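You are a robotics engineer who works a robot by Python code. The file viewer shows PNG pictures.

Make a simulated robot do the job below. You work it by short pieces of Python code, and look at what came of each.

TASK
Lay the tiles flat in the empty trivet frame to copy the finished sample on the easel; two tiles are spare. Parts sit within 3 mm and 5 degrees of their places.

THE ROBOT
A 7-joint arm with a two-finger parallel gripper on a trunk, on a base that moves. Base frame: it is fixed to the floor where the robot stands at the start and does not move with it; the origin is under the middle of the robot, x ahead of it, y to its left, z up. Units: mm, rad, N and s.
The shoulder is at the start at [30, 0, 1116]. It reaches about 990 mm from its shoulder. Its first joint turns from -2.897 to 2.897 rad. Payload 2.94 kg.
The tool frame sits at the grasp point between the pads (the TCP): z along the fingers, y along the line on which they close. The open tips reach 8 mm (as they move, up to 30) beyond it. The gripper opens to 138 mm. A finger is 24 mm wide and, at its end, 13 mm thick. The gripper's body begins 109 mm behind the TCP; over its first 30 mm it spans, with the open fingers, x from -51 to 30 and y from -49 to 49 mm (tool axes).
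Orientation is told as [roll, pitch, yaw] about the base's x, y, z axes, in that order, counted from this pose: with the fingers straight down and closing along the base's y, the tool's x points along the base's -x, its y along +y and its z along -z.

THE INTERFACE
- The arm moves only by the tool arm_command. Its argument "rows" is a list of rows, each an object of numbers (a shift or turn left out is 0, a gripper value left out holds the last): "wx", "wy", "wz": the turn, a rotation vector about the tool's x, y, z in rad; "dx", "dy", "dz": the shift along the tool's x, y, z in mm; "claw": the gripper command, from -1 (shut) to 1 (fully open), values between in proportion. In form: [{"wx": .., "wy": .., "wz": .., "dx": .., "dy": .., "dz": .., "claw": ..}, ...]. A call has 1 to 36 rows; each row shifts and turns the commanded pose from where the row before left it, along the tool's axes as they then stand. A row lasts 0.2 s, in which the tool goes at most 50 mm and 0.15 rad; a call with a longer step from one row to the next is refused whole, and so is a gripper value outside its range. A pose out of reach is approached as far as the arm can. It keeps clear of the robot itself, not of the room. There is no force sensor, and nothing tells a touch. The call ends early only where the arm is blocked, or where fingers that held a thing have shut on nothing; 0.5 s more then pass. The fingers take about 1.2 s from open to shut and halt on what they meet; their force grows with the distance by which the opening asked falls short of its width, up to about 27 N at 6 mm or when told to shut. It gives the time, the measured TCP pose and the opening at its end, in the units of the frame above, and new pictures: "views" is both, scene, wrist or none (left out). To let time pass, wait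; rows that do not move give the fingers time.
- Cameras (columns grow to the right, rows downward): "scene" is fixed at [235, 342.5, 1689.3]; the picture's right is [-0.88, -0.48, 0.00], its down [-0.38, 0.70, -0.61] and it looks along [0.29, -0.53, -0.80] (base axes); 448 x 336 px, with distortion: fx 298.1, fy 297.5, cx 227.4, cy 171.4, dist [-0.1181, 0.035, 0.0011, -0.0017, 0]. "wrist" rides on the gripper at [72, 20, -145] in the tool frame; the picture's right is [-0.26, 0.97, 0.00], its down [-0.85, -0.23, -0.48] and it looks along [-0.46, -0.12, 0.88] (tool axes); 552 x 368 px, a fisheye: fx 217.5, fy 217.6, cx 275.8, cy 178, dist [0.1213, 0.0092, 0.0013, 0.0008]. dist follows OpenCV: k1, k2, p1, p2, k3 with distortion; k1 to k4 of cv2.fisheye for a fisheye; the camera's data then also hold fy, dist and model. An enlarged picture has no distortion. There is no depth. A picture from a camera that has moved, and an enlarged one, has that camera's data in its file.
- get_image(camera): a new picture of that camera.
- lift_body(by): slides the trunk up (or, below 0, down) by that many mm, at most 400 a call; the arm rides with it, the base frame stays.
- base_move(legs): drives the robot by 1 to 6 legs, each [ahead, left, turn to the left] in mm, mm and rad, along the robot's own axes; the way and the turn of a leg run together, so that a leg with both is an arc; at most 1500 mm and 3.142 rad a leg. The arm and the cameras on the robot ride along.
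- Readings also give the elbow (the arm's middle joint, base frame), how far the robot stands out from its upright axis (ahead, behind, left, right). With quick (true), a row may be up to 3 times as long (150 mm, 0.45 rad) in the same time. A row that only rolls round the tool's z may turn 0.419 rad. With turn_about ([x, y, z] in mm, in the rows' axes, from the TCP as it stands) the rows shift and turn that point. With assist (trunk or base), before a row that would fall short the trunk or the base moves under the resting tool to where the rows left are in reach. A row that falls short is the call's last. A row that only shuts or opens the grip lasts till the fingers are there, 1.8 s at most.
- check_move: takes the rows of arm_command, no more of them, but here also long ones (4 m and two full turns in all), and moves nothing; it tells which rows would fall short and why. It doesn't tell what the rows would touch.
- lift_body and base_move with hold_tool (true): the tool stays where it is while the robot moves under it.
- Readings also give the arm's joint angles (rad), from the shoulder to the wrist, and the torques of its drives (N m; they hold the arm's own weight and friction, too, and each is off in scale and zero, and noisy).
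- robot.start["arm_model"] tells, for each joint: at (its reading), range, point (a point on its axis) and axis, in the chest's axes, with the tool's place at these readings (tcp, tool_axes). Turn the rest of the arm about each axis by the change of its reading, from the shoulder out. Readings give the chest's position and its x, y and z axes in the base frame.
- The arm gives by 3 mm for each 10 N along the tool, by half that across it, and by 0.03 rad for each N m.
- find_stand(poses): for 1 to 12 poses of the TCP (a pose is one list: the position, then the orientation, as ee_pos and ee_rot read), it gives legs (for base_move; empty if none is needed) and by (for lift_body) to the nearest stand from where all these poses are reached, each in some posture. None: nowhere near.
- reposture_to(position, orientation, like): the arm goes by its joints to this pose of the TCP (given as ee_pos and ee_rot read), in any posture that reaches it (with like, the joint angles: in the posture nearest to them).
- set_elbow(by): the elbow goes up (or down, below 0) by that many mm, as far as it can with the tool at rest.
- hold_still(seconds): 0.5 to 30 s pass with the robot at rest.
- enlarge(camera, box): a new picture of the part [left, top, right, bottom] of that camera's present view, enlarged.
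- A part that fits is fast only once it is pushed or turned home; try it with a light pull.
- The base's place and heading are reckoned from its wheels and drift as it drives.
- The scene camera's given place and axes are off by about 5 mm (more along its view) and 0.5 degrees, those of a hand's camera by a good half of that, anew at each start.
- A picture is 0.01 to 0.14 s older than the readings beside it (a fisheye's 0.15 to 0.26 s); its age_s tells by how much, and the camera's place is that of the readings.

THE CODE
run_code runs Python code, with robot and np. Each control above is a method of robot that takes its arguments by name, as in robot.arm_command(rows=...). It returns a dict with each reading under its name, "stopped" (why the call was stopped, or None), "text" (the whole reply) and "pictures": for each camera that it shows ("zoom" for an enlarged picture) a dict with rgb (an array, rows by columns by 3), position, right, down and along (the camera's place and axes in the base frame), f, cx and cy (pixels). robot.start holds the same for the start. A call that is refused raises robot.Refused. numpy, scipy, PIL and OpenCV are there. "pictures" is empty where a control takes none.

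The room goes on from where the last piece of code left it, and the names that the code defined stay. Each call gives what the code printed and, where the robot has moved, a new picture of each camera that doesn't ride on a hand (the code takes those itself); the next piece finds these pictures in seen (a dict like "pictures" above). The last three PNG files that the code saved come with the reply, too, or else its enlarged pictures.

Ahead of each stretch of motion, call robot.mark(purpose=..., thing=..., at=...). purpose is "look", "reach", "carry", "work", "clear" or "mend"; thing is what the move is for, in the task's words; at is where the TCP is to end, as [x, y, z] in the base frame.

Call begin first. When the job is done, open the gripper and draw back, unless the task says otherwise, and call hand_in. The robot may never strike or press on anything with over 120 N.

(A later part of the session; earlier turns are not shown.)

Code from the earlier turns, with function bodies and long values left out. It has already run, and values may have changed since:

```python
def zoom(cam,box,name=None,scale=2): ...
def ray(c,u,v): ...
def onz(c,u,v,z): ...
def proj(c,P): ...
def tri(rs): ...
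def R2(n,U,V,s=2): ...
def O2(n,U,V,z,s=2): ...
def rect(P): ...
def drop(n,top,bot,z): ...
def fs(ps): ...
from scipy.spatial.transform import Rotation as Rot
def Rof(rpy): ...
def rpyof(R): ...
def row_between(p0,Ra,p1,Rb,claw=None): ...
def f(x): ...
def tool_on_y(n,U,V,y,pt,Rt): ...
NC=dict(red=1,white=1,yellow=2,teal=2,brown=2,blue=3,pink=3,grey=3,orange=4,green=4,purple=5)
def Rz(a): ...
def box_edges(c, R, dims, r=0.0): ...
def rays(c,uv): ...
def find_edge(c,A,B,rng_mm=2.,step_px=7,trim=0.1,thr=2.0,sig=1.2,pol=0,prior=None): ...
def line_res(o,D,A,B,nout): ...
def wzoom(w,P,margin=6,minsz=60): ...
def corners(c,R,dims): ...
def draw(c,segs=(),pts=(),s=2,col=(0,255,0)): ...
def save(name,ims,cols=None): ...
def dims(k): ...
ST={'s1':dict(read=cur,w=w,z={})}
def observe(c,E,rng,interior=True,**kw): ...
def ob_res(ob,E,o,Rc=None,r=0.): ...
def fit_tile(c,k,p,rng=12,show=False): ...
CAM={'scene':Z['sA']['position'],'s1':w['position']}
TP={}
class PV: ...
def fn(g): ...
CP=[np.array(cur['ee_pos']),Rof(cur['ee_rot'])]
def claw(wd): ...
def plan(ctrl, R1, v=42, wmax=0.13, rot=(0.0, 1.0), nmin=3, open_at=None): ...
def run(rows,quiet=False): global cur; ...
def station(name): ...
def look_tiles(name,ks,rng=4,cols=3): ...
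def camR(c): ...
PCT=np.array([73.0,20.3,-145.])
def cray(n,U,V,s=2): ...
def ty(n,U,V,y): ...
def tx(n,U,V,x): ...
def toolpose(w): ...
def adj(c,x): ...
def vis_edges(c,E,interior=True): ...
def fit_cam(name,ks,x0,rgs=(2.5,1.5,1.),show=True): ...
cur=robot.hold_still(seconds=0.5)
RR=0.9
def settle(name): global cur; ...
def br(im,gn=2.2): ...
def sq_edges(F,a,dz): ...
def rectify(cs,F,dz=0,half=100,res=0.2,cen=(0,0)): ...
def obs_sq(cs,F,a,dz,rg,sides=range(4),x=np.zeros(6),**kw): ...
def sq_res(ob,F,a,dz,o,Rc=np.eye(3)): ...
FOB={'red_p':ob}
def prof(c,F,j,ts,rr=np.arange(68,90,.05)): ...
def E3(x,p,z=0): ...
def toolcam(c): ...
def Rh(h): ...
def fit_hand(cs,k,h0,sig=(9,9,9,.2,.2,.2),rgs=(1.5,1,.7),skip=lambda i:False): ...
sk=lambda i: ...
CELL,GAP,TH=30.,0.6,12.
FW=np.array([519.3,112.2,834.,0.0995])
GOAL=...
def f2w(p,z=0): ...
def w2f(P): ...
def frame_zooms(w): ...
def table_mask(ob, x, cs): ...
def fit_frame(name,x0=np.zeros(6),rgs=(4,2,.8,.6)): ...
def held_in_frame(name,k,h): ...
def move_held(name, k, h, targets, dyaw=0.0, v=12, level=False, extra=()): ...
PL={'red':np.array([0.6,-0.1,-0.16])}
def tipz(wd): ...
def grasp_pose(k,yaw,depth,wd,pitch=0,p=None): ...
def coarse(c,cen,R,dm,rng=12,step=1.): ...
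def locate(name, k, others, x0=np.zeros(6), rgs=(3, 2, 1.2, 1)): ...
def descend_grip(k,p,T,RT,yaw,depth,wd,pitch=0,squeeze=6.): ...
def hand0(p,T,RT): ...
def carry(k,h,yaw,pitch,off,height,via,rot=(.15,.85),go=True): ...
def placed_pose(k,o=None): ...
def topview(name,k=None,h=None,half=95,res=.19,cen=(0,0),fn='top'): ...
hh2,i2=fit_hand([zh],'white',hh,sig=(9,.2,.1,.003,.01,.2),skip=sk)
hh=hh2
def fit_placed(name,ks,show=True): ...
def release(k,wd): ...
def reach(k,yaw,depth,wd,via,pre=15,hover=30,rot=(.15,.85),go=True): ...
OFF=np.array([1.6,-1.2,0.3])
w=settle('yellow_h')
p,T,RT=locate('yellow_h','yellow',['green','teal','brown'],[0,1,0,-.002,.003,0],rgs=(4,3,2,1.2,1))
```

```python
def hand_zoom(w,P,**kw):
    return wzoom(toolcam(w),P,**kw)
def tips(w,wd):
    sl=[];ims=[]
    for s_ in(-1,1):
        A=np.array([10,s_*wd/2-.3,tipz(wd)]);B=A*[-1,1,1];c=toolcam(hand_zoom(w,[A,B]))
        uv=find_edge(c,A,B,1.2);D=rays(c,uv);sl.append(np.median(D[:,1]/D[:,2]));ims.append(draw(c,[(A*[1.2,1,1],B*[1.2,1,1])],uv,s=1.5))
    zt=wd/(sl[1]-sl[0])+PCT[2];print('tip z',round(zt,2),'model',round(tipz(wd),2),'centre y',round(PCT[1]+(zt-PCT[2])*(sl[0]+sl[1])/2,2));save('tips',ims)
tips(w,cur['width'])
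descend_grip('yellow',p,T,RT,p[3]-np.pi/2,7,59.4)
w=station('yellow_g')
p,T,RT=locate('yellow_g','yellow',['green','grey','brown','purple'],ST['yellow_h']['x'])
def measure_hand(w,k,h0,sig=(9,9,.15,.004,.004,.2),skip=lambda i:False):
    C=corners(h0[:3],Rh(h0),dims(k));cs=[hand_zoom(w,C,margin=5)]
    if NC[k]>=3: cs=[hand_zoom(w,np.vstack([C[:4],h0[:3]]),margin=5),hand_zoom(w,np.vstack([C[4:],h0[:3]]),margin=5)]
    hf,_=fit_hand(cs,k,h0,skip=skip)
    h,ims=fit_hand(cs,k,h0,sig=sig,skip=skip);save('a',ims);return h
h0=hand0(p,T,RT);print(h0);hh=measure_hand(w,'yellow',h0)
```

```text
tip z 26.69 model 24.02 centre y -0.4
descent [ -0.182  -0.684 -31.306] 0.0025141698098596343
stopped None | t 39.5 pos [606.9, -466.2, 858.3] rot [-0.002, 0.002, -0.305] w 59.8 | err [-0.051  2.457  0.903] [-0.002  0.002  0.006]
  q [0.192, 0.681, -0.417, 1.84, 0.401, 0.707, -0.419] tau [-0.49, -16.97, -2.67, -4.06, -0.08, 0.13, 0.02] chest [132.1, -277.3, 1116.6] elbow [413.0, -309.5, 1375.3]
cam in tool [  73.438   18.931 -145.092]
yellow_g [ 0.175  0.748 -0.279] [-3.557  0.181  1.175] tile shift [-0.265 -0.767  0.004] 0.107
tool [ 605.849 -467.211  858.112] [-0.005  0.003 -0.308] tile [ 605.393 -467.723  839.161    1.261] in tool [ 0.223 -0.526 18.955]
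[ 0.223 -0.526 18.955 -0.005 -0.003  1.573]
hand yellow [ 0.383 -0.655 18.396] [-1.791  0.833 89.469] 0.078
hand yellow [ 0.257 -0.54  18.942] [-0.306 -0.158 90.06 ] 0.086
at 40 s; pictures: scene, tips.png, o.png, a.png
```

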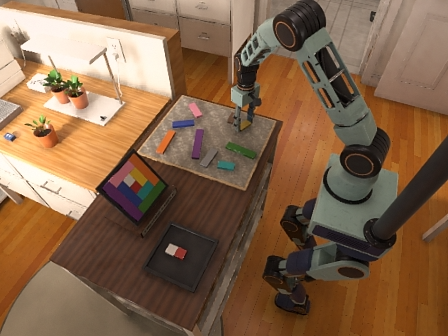

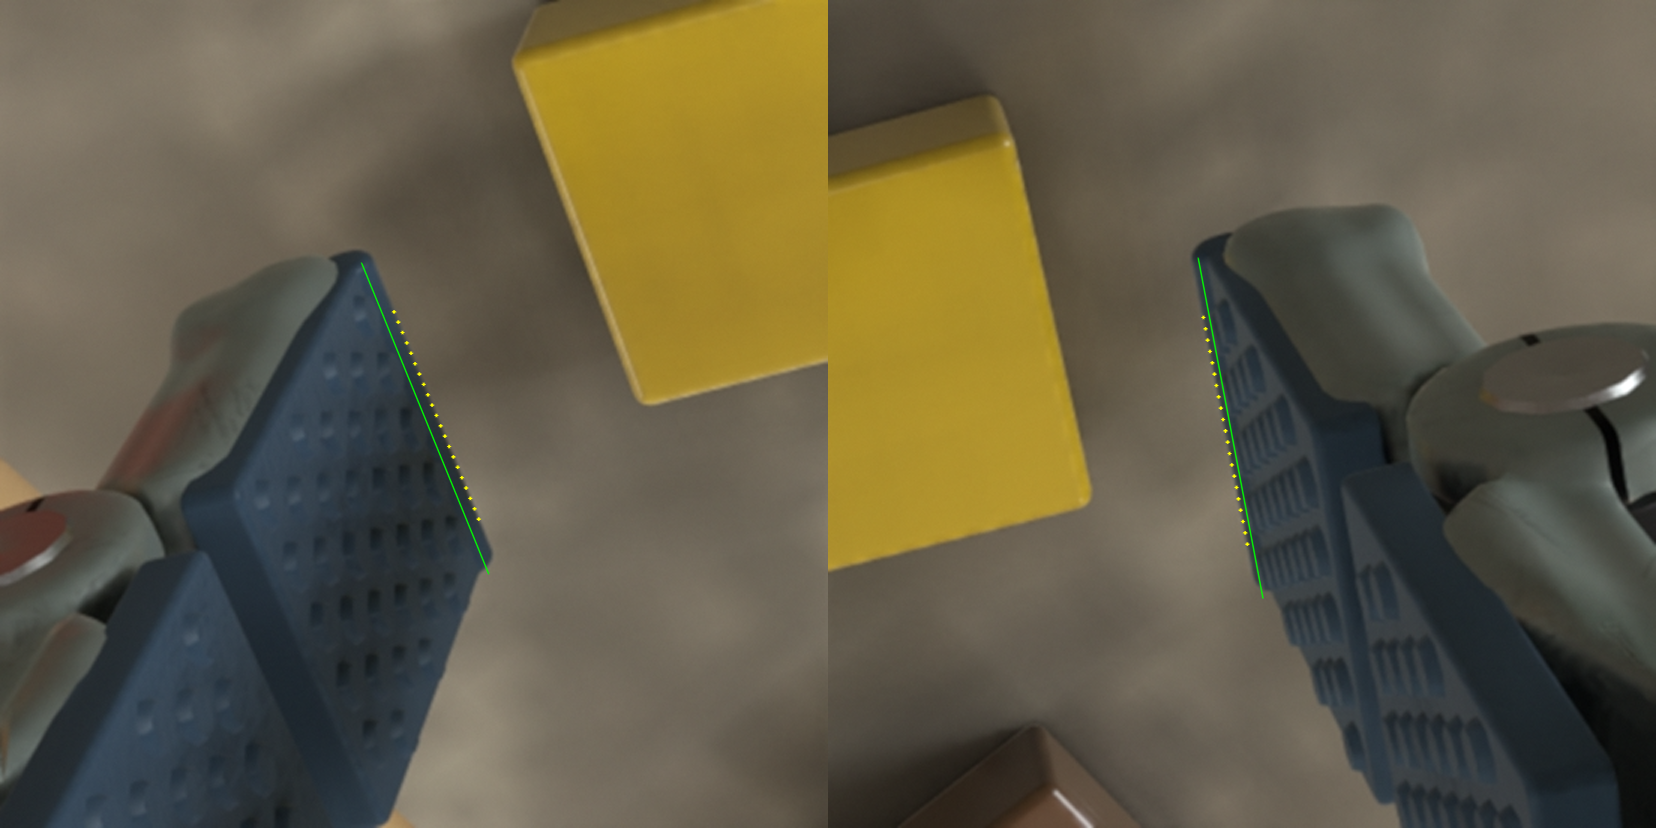

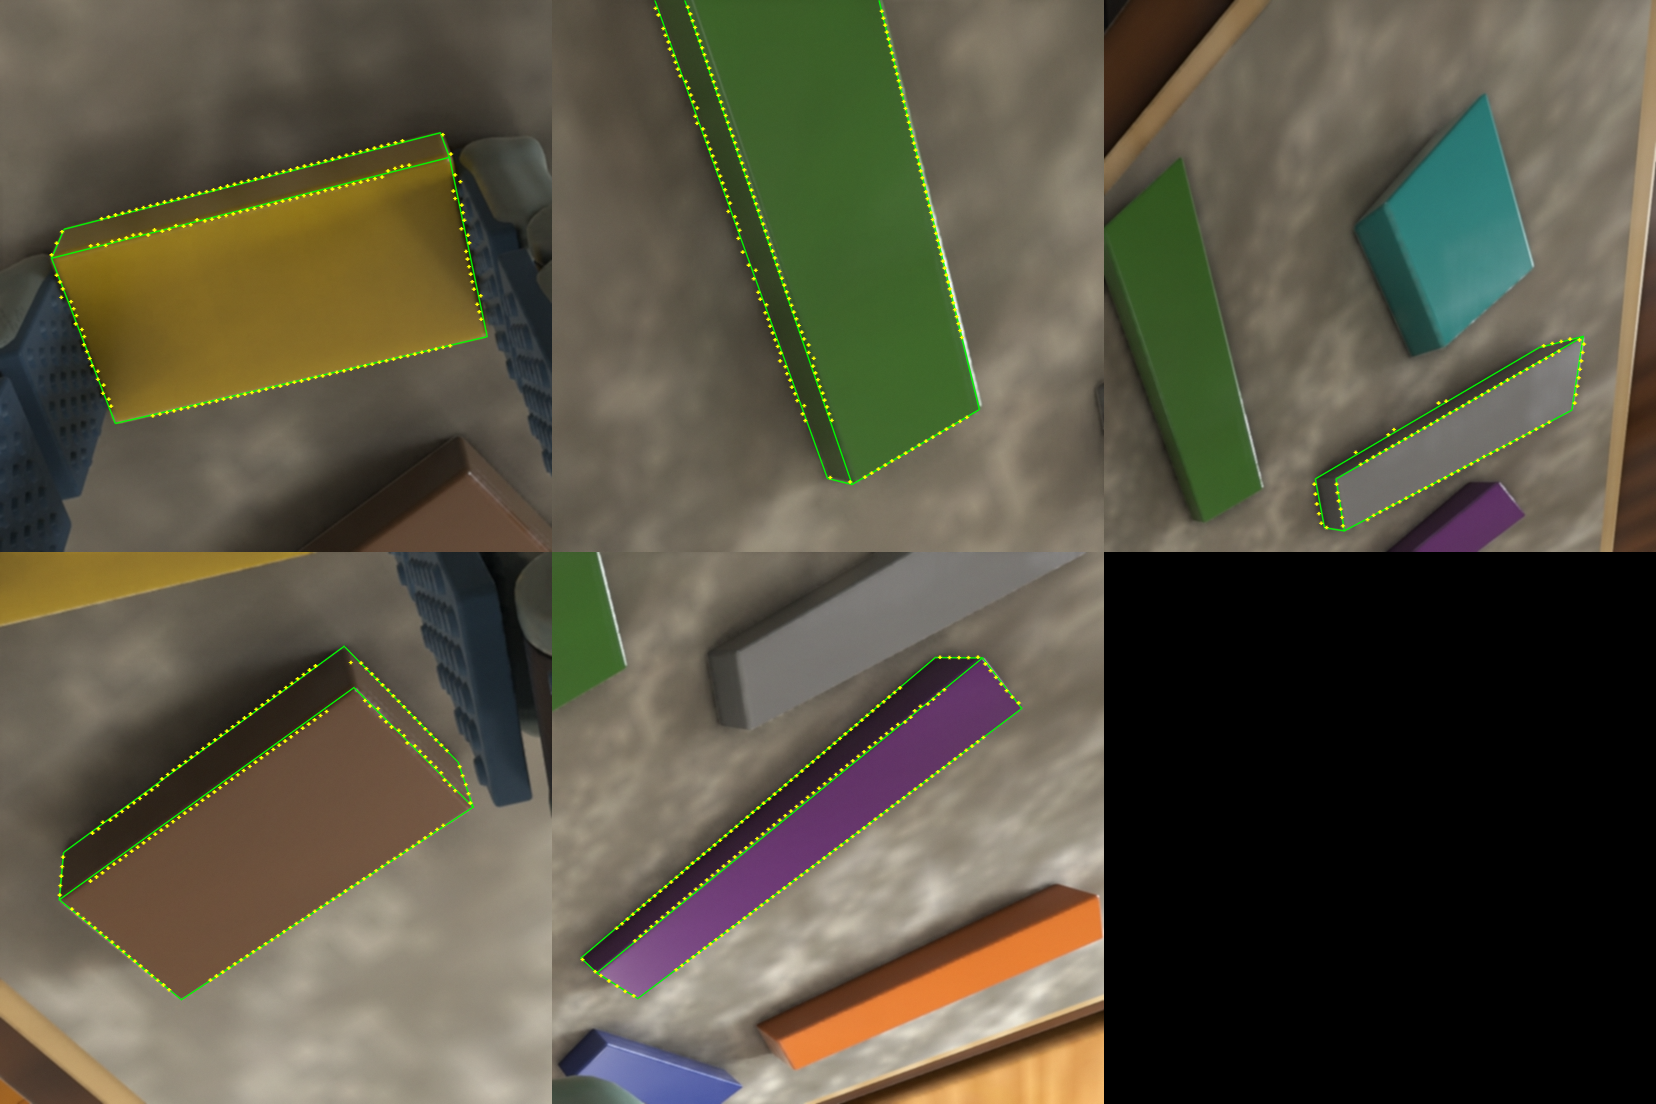

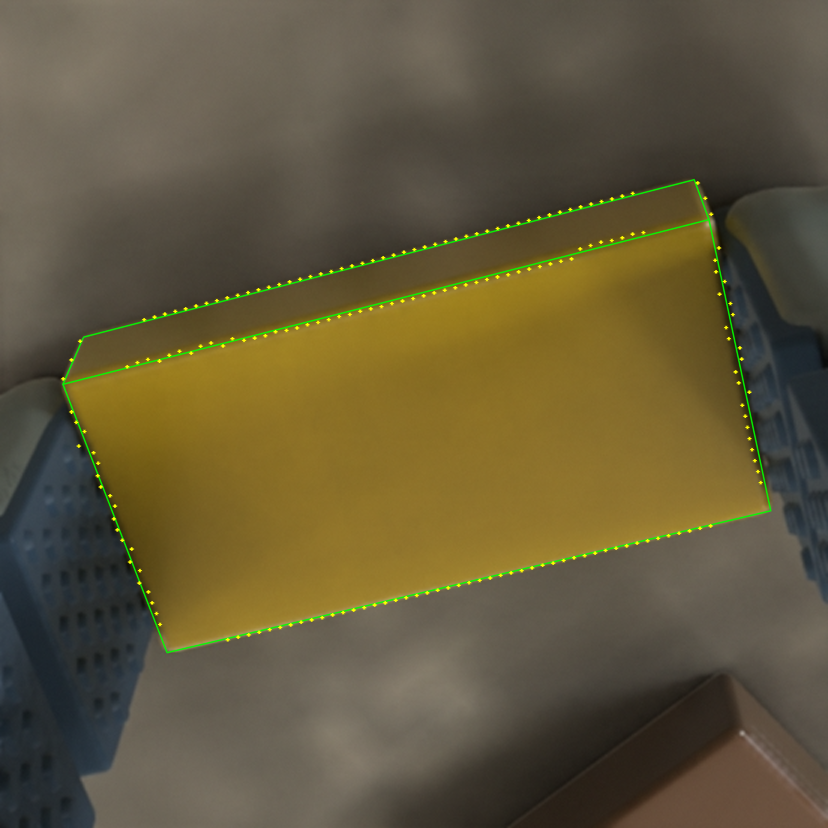

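```python
def tipz(wd): return 30-90.1+np.sqrt(90.1**2-(wd/2-10)**2)
carry('yellow',hh,FW[3]-np.pi/2,0,(0,-3),20,[[560,-170,945]])
w=settle('yellow_p');fit_frame('yellow_p')
hh=measure_hand(w,'yellow',hh)
held_in_frame('yellow_p','yellow',hh);fit_placed('yellow_p',['red','white']);topview('yellow_p');
```

```text
20 every row is in reach
stopped None | t 44.1 pos [537.2, 80.9, 880.2] rot [-0.002, -0.005, -1.467] w 59.8 | err [-2.467  1.448 -0.042] [-0.002 -0.005  0.003]
  q [-1.065, 0.745, -0.571, 1.698, 0.503, 0.853, 1.854] tau [-0.55, -18.74, -4.22, -4.81, -0.15, 0.17, -0.01] chest [132.2, -277.2, 1116.4] elbow [280.4, -38.4, 1363.2]
settled [537.3, 80.8, 880.4] [-0.002, -0.005, -1.467] 59.8
cam in tool [  73.093   18.759 -146.205]
frame fit [ 3.252  0.466 -1.157] [ 2.732  1.464 -0.492] res 0.037 n [109, 132, 172, 93]
hand yellow [ 0.341 -1.17  18.698] [-4.641  0.758 88.383] 0.104
hand yellow [ 0.323 -0.655 18.935] [-0.315 -0.166 90.183] 0.098
held yellow off goal [ 0.218 -1.834] yaw -0.10 above floor 20.27 normal [-0.001  0.004]
placed red [-0.258 -0.002  0.066] 0.04
placed white [ 1.124  0.389 -0.44 ] 0.16
at 45 s; pictures: scene, a.png, top.png
```

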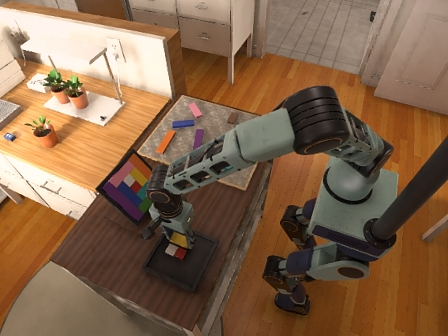

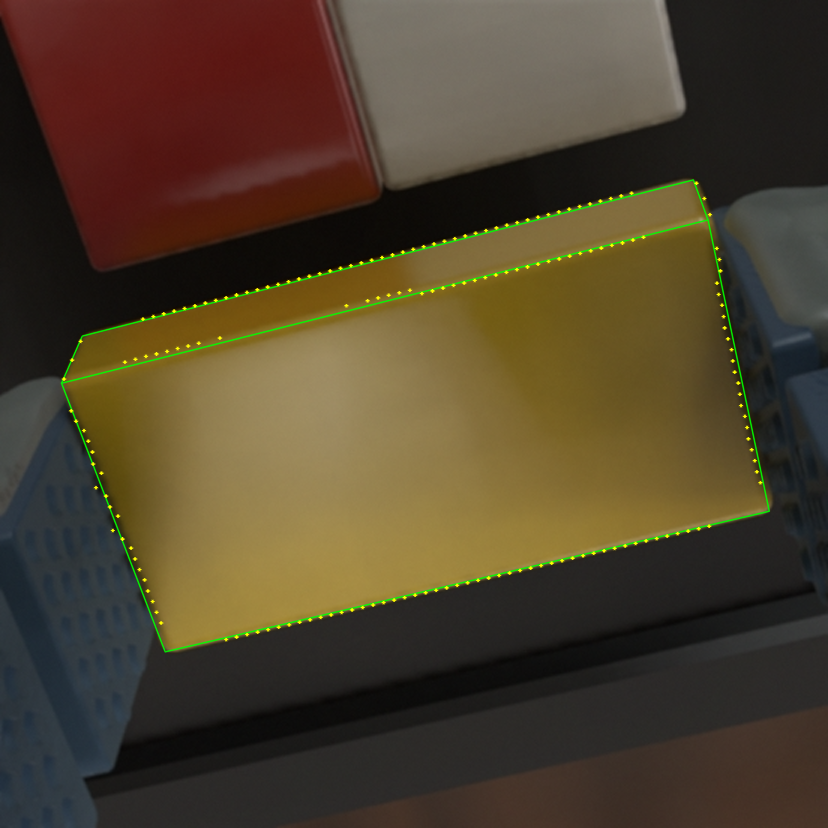

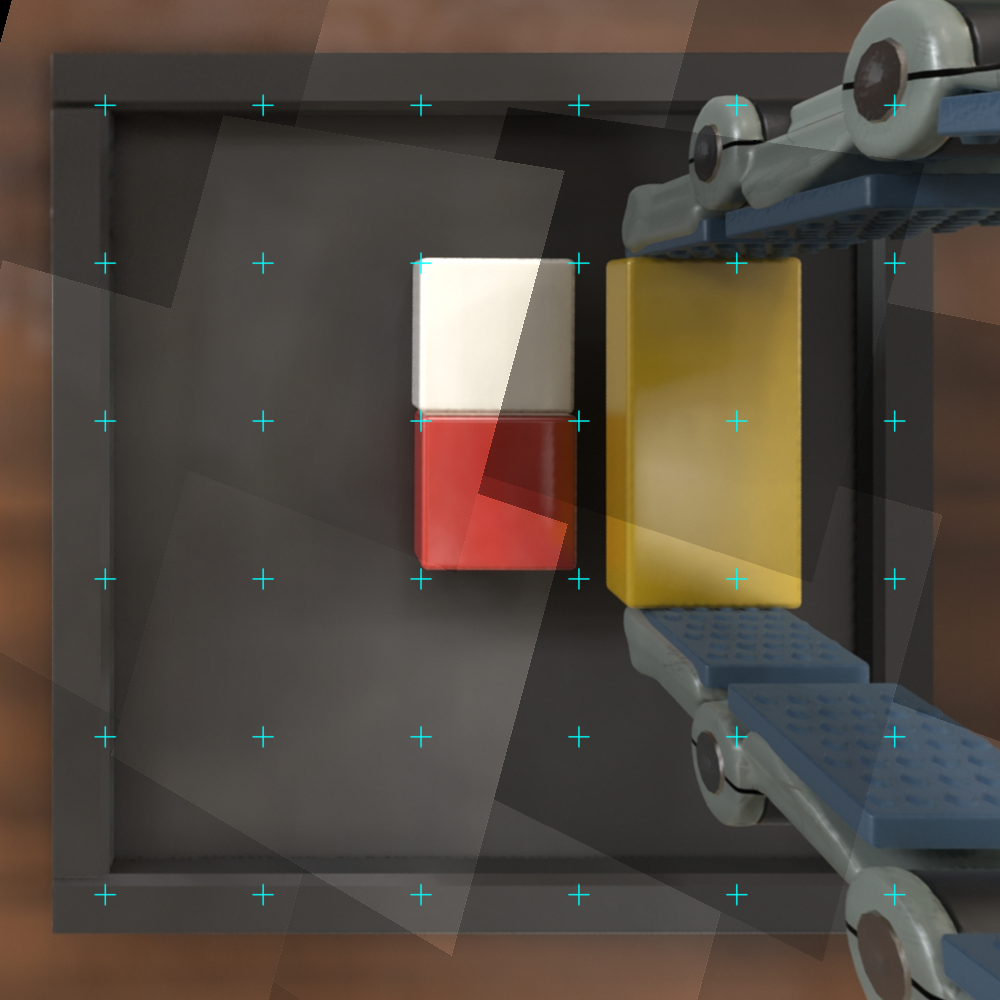

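```python
def top_obs(name,k,o,sides,rg=1.5):
    # silhouette top edges of a placed tile; sides as frame side numbers
    s=ST[name];p=placed_pose(k,o);z=s['z'][k];c=adj(z,s['x']);out=[]
    E=box_edges(p[:3],Rz(p[3]),dims(k),RR*.3)
    for A,B,n1,n2,i in E:
        if i[0]==2 or i[2]!=1: continue
        nf=Rz(FW[3]).T@n1;j=int(round(np.arctan2(nf[1],nf[0])/(np.pi/2)))%4
        if j in sides:
            uv=find_edge(c,A,B,rg);f1=n1@(c['position']-A)
            if len(uv): out.append(dict(id=i,ty='s' if f1<0 else 'i',uv=uv,D=rays(z,uv)))
    return out
TO=[('white_s','white',top_obs('white_s','white',[0,.4,0],[0,3])),('white_s','red',top_obs('white_s','red',[.4,0,0],[3])),
    ('yellow_p','white',top_obs('yellow_p','white',[1.2,.4,0],[0,3])),('yellow_p','red',top_obs('yellow_p','red',[1.3,0,0],[2,3]))]
pv=PV();pv.add('AO',86.5,1);pv.add('HW',6,2)
sts=['white_s','yellow_p','red_r']
for n in sts: pv.add(n,ST[n]['x'],[4,4,4,.005,.005,.005])
for k in('red','white'): pv.add(k,[.7,0,0],[2,2,1])
def fn2(g):
    rs=[];ws=[]
    for n in sts:
        r=sq_res(FOB[n],FW,g['AO'][0],0,CAM[n]+g[n][:3],Rot.from_rotvec(g[n][3:]).as_matrix());rs.append(r);ws.append(np.full(len(r),1/.5))
    for n,k,ob in TO:
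        p=placed_pose(k,g[k]);p[2]=FW[2]+TH-g['HW'][0]
        r=ob_res(ob,box_edges(p[:3],Rz(p[3]),dims(k),RR),CAM[n]+g[n][:3],Rot.from_rotvec(g[n][3:]).as_matrix(),RR);rs.append(r);ws.append(np.full(len(r),1/.5))
    T_,R_=toolpose(adj(ST['red_r']['w'],g['red_r']));rs.append([((T_+R_@[-1.9,-.4,22.3])[2]-(FW[2]+TH-g['HW'][0]))*.1]);ws.append([10/.4])
    return np.concatenate(rs),np.concatenate(ws)
g2,sd,r=pv.solve(fn2,0.15)
for k in g2: print(k,g2[k],sd[k])
s=ST['yellow_p']
for c in s['fz']:
    for j in(2,3):
        prof(adj(c,s['x']),FW,j,np.arange(-20,20,.5),np.arange(66,90,.05))
```

```text
AO [85.914] [0.234]
HW [6.684] [0.269]
white_s [ 0.696  1.038 -1.403 -0.002  0.004 -0.003] [0.308 0.354 0.48  0.002 0.001 0.001]
yellow_p [ 3.211  0.347 -3.129  0.001  0.003 -0.   ] [0.497 0.39  0.575 0.002 0.002 0.001]
red_r [ 0.636  2.068 -2.245 -0.004  0.003 -0.002] [0.298 0.351 0.477 0.002 0.001 0.001]
red [ 1.041 -0.295 -0.15 ] [0.128 0.111 0.403]
white [ 0.943  0.119 -0.389] [0.141 0.119 0.376]
side 2 cam r,h -36.8 191.0 0 []
side 3 cam r,h -41.0 191.0 0 []
side 2 cam r,h -36.8 191.0 80 [(71.5, -31), (74.9, 57), (77.3, 32), (86.45, 72), (86.85, -60)]
side 3 cam r,h -41.0 191.0 0 []
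side 2 cam r,h -36.8 191.0 0 []
side 3 cam r,h -41.0 191.0 0 []
side 2 cam r,h -36.8 191.0 0 []
side 3 cam r,h -41.0 191.0 80 [(71.1, -40), (71.9, 16), (74.95, 54), (77.4, 60), (86.8, 38)]
side 2 cam r,h -36.8 191.0 0 []
side 3 cam r,h -41.0 191.0 0 []
side 2 cam r,h -36.8 191.0 0 []
side 3 cam r,h -41.0 191.0 0 []
side 2 cam r,h -36.8 191.0 0 []
side 3 cam r,h -41.0 191.0 0 []
at 45 s; pictures: none, as the robot has not moved
```

```python
AO=85.95;HW=6.6;FW[2]=835.7;FW[0]-=0.6
PL['red']=g2['red'].copy();PL['white']=g2['white'].copy()
fit_frame('yellow_p')
move_held('yellow_p','yellow',hh,[(0,-3,3),(0,-1.1,1.3)],v=8)
w=settle('yellow_q');fit_frame('yellow_q',ST['yellow_p']['x']);held_in_frame('yellow_q','yellow',hh);topview('yellow_q');
```

```text
frame fit [ 2.383  0.079 -1.229] [ 2.622  1.611 -0.526] res 0.037 n [109, 132, 172, 92]
held yellow off goal [-0.116 -2.208] yaw -0.10 above floor 20.10 normal [-0.001  0.004]
stopped None | t 45.7 pos [539.7, 82.0, 861.4] rot [-0.002, -0.005, -1.467] w 59.8 | err [ 0.027  1.433 -0.037] [-0.002 -0.005  0.002]
  q [-1.049, 0.778, -0.552, 1.698, 0.522, 0.822, 1.84] tau [-0.23, -19.04, -3.66, -4.29, 0.03, -0.04, -0.04] chest [132.1, -277.2, 1116.4] elbow [286.8, -33.2, 1350.5]
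settled [539.8, 81.9, 861.7] [-0.002, -0.005, -1.467] 59.8
cam in tool [  71.666   18.008 -145.696]
frame fit [ 1.778  0.854 -0.562] [ 0.228  2.454 -3.77 ] res 0.068 n [91, 129, 165, 86]
held yellow off goal [ 0.954 -2.116] yaw -0.11 above floor 1.67 normal [0.001 0.005]
at 46 s; pictures: scene, top.png
```

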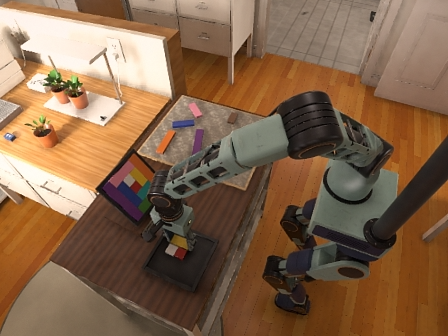

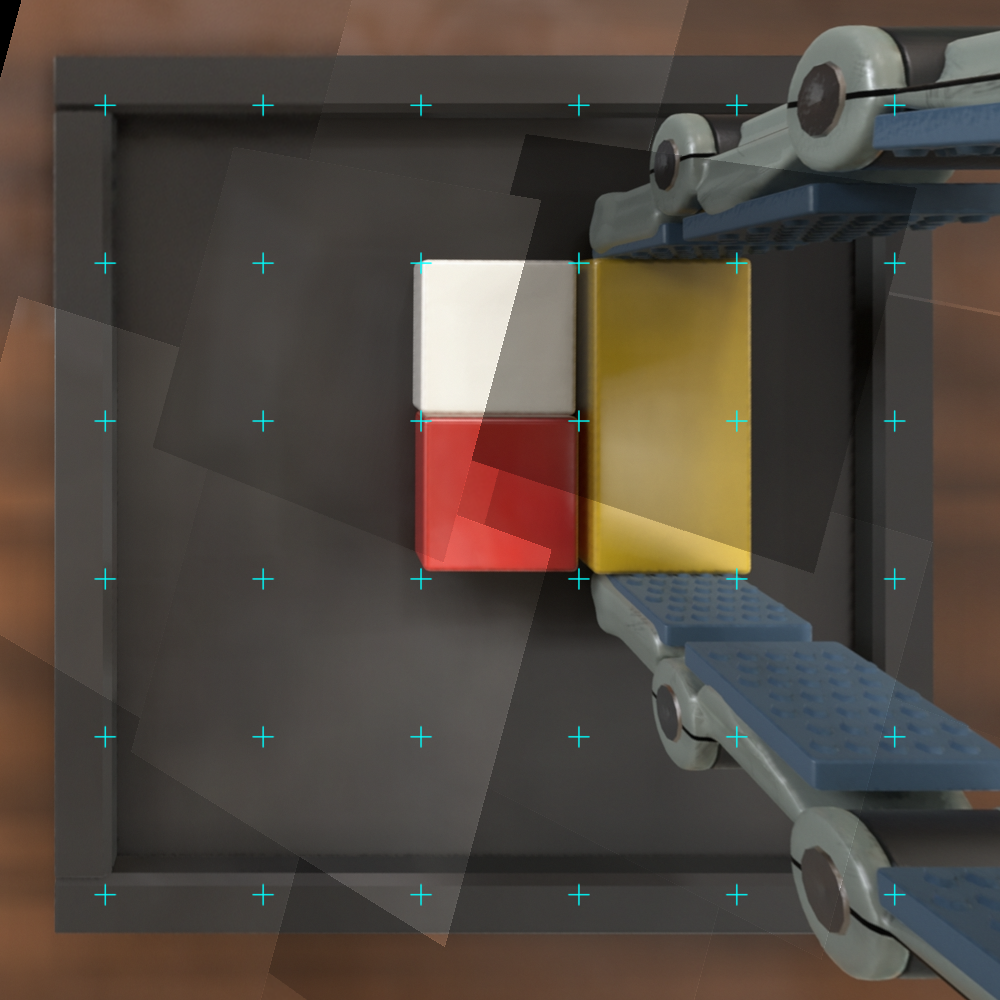

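```python
move_held('yellow_q','yellow',hh,[(0,0.1,0.4)],v=8,dyaw=-.1)
w=settle('yellow_r');fit_frame('yellow_r',ST['yellow_q']['x']);P,yaw,_=held_in_frame('yellow_r','yellow',hh)
if np.abs(P[:2]-GOAL['yellow'][:2]).max()<0.7 and P[2]-TH+HW<1.2:
    release('yellow',75);w=station('yellow_s');fit_frame('yellow_s',ST['yellow_r']['x']);topview('yellow_s')
else: topview('yellow_r')
```

```text
held yellow off goal [ 0.954 -2.116] yaw -0.11 above floor 1.67 normal [0.001 0.005]
stopped None | t 47.1 pos [536.4, 84.1, 859.8] rot [0.0, -0.005, -1.469] w 59.8 | err [-2.104  1.423 -0.364] [ 0.    -0.005 -0.001]
  q [-1.054, 0.78, -0.55, 1.698, 0.524, 0.819, 1.845] tau [-0.93, -18.36, -4.08, -4.58, -0.13, 0.14, 0.06] chest [132.1, -277.3, 1116.4] elbow [286.7, -32.1, 1351.4]
settled [536.3, 84.2, 859.7] [-0.001, -0.004, -1.467] 59.8
cam in tool [  72.875   20.476 -146.013]
frame fit [ 1.074 -0.214 -0.806] [ 1.08   4.02  -2.297] res 0.057 n [88, 129, 162, 90]
held yellow off goal [-0.826  0.577] yaw -0.12 above floor -0.15 normal [0.001 0.005]
at 48 s; pictures: scene, top.png
```

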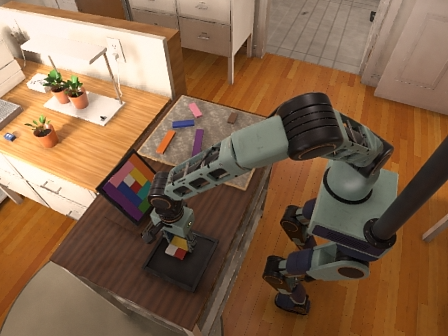

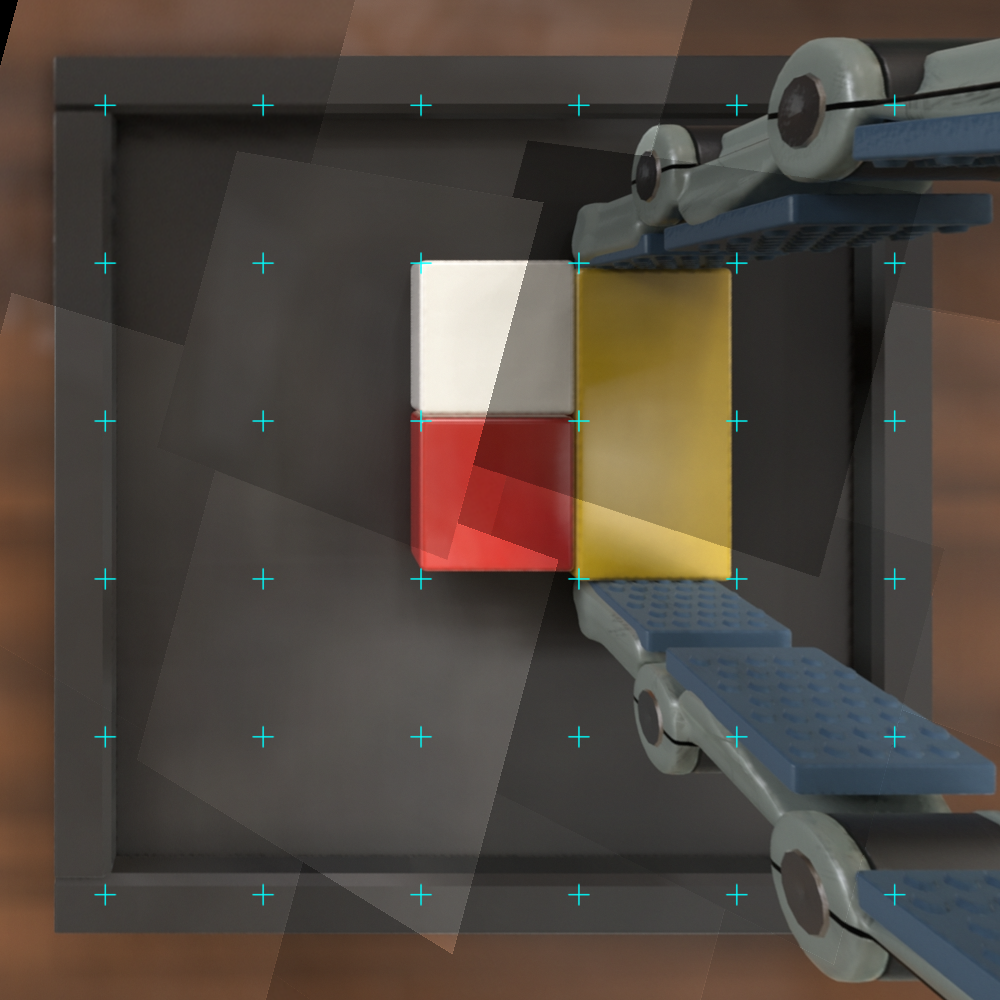

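```python
release('yellow',75);w=station('yellow_s');fit_frame('yellow_s',ST['yellow_r']['x']);topview('yellow_s');PL['yellow']=np.array([-.7,.55,0])
reach('teal',TP['teal'][3]-np.pi/2,7,59.4,[],pre=15.6)
w=settle('teal_h');save('w',draw(w))
p,T,RT=locate('teal_h','teal',['green','purple'],[0,1,0,-.002,.003,0],rgs=(4,3,2,1.2,1))
```

```text
stopped None | t 48.1 pos [536.4, 84.2, 859.7] rot [-0.001, -0.004, -1.467] w 74.4 | err [-2.104  1.523 -0.464] [-0.001 -0.004  0.001]
  q [-1.054, 0.782, -0.55, 1.696, 0.524, 0.819, 1.845] tau [-0.21, -18.06, -4.06, -4.74, -0.08, 0.1, -0.03] chest [132.1, -277.3, 1116.4] elbow [287.4, -29.4, 1348.7]
cam in tool [  72.885   20.376 -146.113]
frame fit [ 1.043 -0.246 -0.872] [ 1.303  3.693 -2.225] res 0.053 n [88, 129, 161, 103]
13 every row is in reach [[0.0, -0.3, 5.4], [0.4, -4.4, 20.9], [1.9, -21.3, 41.5]]
stopped None | t 51.1 pos [565.0, -251.0, 888.6] rot [0.0, -0.002, -1.257] w 74.4 | err [-2.617 -1.285 -1.681] [ 0.    -0.002 -0.001]
  q [-0.483, 0.492, -0.62, 2.122, 0.463, 0.66, 0.913] tau [-0.58, -12.96, -2.56, -3.57, -0.01, 0.02, 0.0] chest [132.2, -277.3, 1116.3] elbow [335.3, -182.9, 1421.0]
settled [564.9, -250.6, 888.6] [0.0, -0.002, -1.257] 74.4
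cam in tool [  73.546   19.336 -145.547]
teal_h [ 0.532 -1.012  0.899] [ 2.503 -0.173  3.633] tile shift [-0.547 -1.755 -0.003] 0.105
tool [ 564.747 -250.841  889.77 ] [ 0.001  0.001 -1.252] tile [ 565.47  -250.269  839.161    0.312] in tool [ 0.247  0.791 50.61 ]
at 52 s; pictures: scene, top.png, w.png, o.png
```

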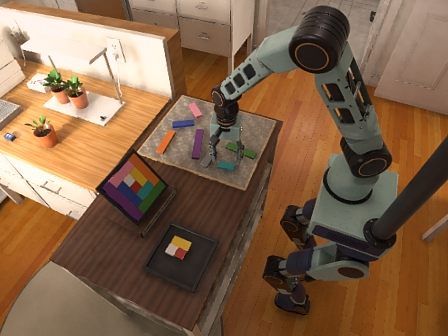

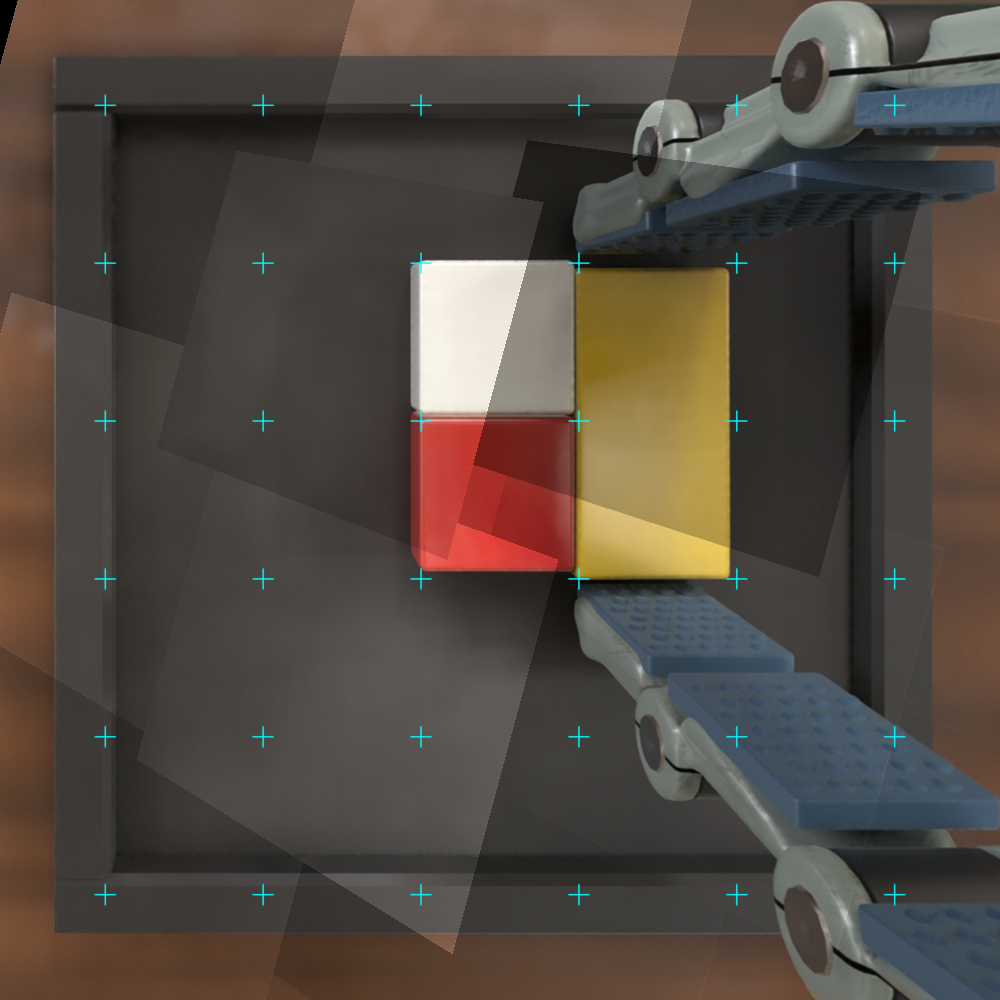

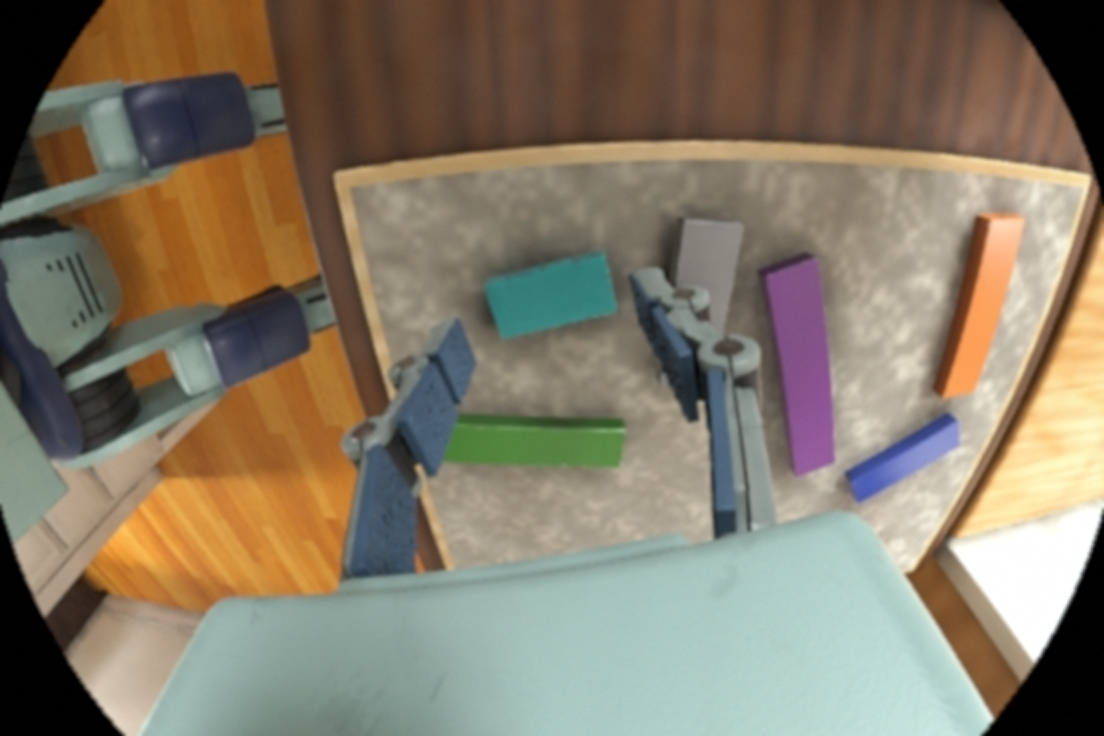

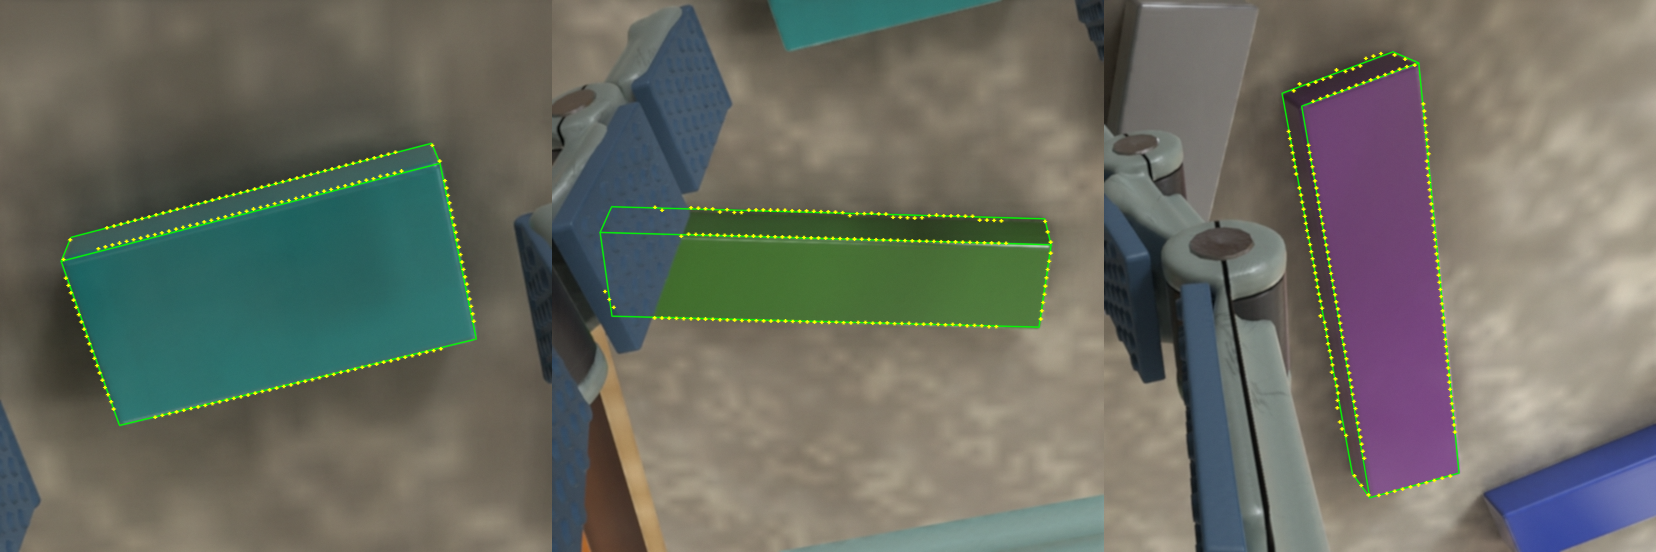

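```python
descend_grip('teal',p,T,RT,p[3]-np.pi/2,7,59.4)
w=station('teal_g')
p,T,RT=locate('teal_g','teal',['green','purple'],ST['teal_h']['x'])
h0=hand0(p,T,RT);print(h0);hh=measure_hand(w,'teal',h0)
assert 57<cur['width']<61
carry('teal',hh,FW[3],0,(-3,0),18,[],rot=(.1,.9))
w=settle('teal_p');fit_frame('teal_p')
hh=measure_hand(w,'teal',hh)
held_in_frame('teal_p','teal',hh);topview('teal_p');
```

```text
descent [  1.104   0.695 -29.788] -0.006343923450605082
stopped None | t 53.6 pos [566.9, -248.6, 859.4] rot [-0.001, -0.001, -1.261] w 59.5 | err [-1.822  0.42  -1.093] [-0.001 -0.001  0.002]
  q [-0.436, 0.56, -0.562, 2.122, 0.525, 0.595, 0.871] tau [-0.48, -14.29, -3.11, -3.7, -0.01, 0.02, -0.04] chest [132.1, -277.3, 1116.3] elbow [355.6, -178.9, 1407.3]
cam in tool [  73.082   19.724 -146.193]
teal_g [-0.233 -1.655  0.354] [ 3.245 -0.233  4.194] tile shift [0.236 0.328 0.001] 0.141
tool [ 566.461 -249.619  860.574] [ 0.002  0.003 -1.258] tile [ 565.706 -249.942  839.161    0.313] in tool [-0.148 -0.851 21.411]
[-0.148 -0.851 21.411  0.002 -0.003  1.57 ]
hand teal [ 0.148 -1.304 21.075] [-2.322 -2.001 89.124] 0.031
hand teal [-0.176 -0.899 21.394] [ 0.083 -0.24  90.019] 0.142
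15 every row is in reach
stopped None | t 57.0 pos [485.3, 95.5, 879.4] rot [0.004, -0.003, 0.101] w 59.5 | err [-3.389  1.827 -1.394] [ 0.004 -0.003  0.001]
  q [-0.925, 0.621, -0.234, 1.806, 0.202, 0.733, 0.592] tau [0.4, -17.81, -1.44, -5.14, -0.04, 0.07, -0.05] chest [132.2, -277.2, 1116.1] elbow [287.6, -76.6, 1387.9]
settled [485.5, 95.5, 879.8] [0.004, -0.003, 0.101] 59.5
cam in tool [  72.413   20.63  -145.637]
frame fit [-0.054  1.361 -0.358] [-3.681  2.68  -2.299] res 0.027 n [132, 163, 173, 92]
hand teal [-0.133 -0.985 21.374] [-2.923  0.017 88.614] 0.097
hand teal [-0.114 -0.723 21.4  ] [ 0.065 -0.243 89.856] 0.086
held teal off goal [-4.427  1.756] yaw 0.06 above floor 17.45 normal [-0.004  0.002]
at 58 s; pictures: scene, o.png, a.png, top.png
```

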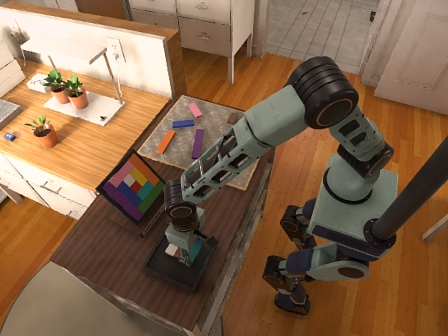

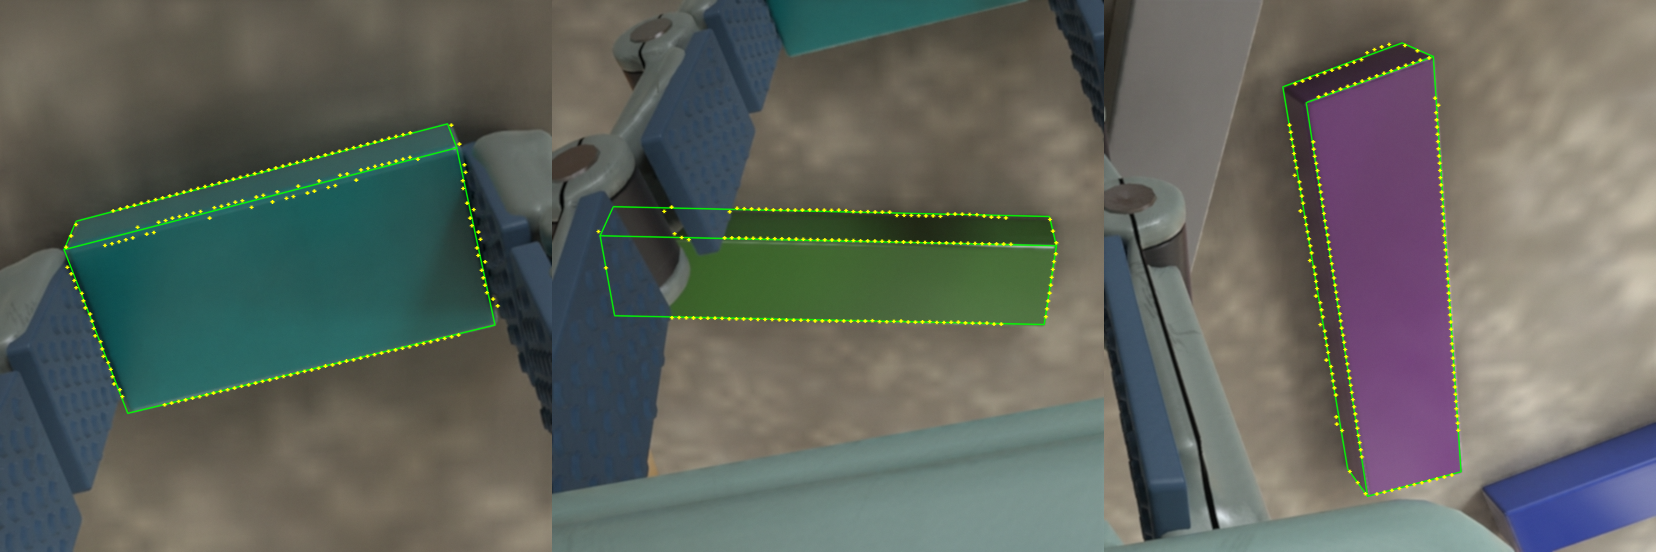

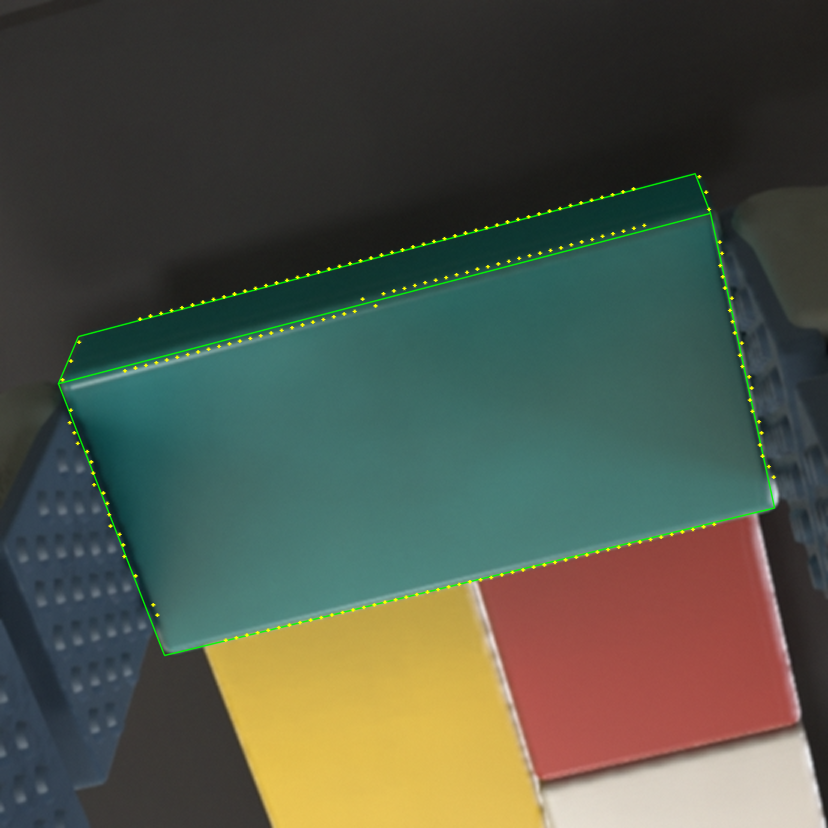

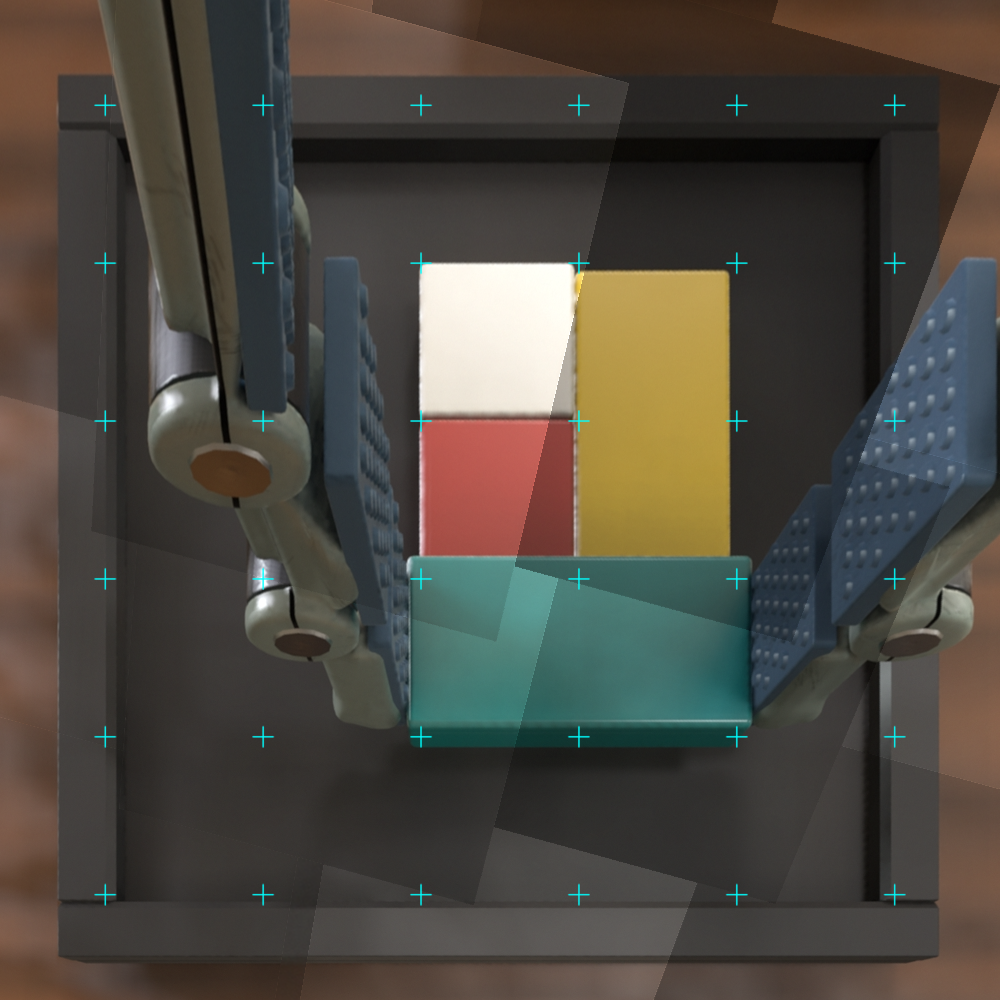

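```python
move_held('teal_p','teal',hh,[(-3.8,0.3,3),(-1.8,0.2,1.8)],v=8)
w=settle('teal_q');fit_frame('teal_q',ST['teal_p']['x']);held_in_frame('teal_q','teal',hh);topview('teal_q');
```

```text
held teal off goal [-4.427  1.756] yaw 0.06 above floor 17.45 normal [-0.004  0.002]
stopped None | t 58.5 pos [490.5, 94.0, 863.5] rot [0.004, -0.003, 0.101] w 59.5 | err [-0.958  1.614 -1.647] [ 0.004 -0.003  0.002]
  q [-0.909, 0.653, -0.225, 1.808, 0.211, 0.702, 0.578] tau [-0.03, -18.61, -1.55, -4.35, -0.06, 0.03, -0.05] chest [132.1, -277.2, 1116.1] elbow [295.0, -71.3, 1382.2]
settled [490.6, 94.0, 863.8] [0.004, -0.003, 0.101] 59.5
cam in tool [  73.923   21.589 -146.137]
frame fit [-0.431  0.066 -0.708] [-1.742  0.962 -1.265] res 0.037 n [127, 164, 170, 100]
held teal off goal [-1.408 -0.578] yaw 0.05 above floor 1.65 normal [-0.005  0.002]
at 59 s; pictures: scene, top.png
```

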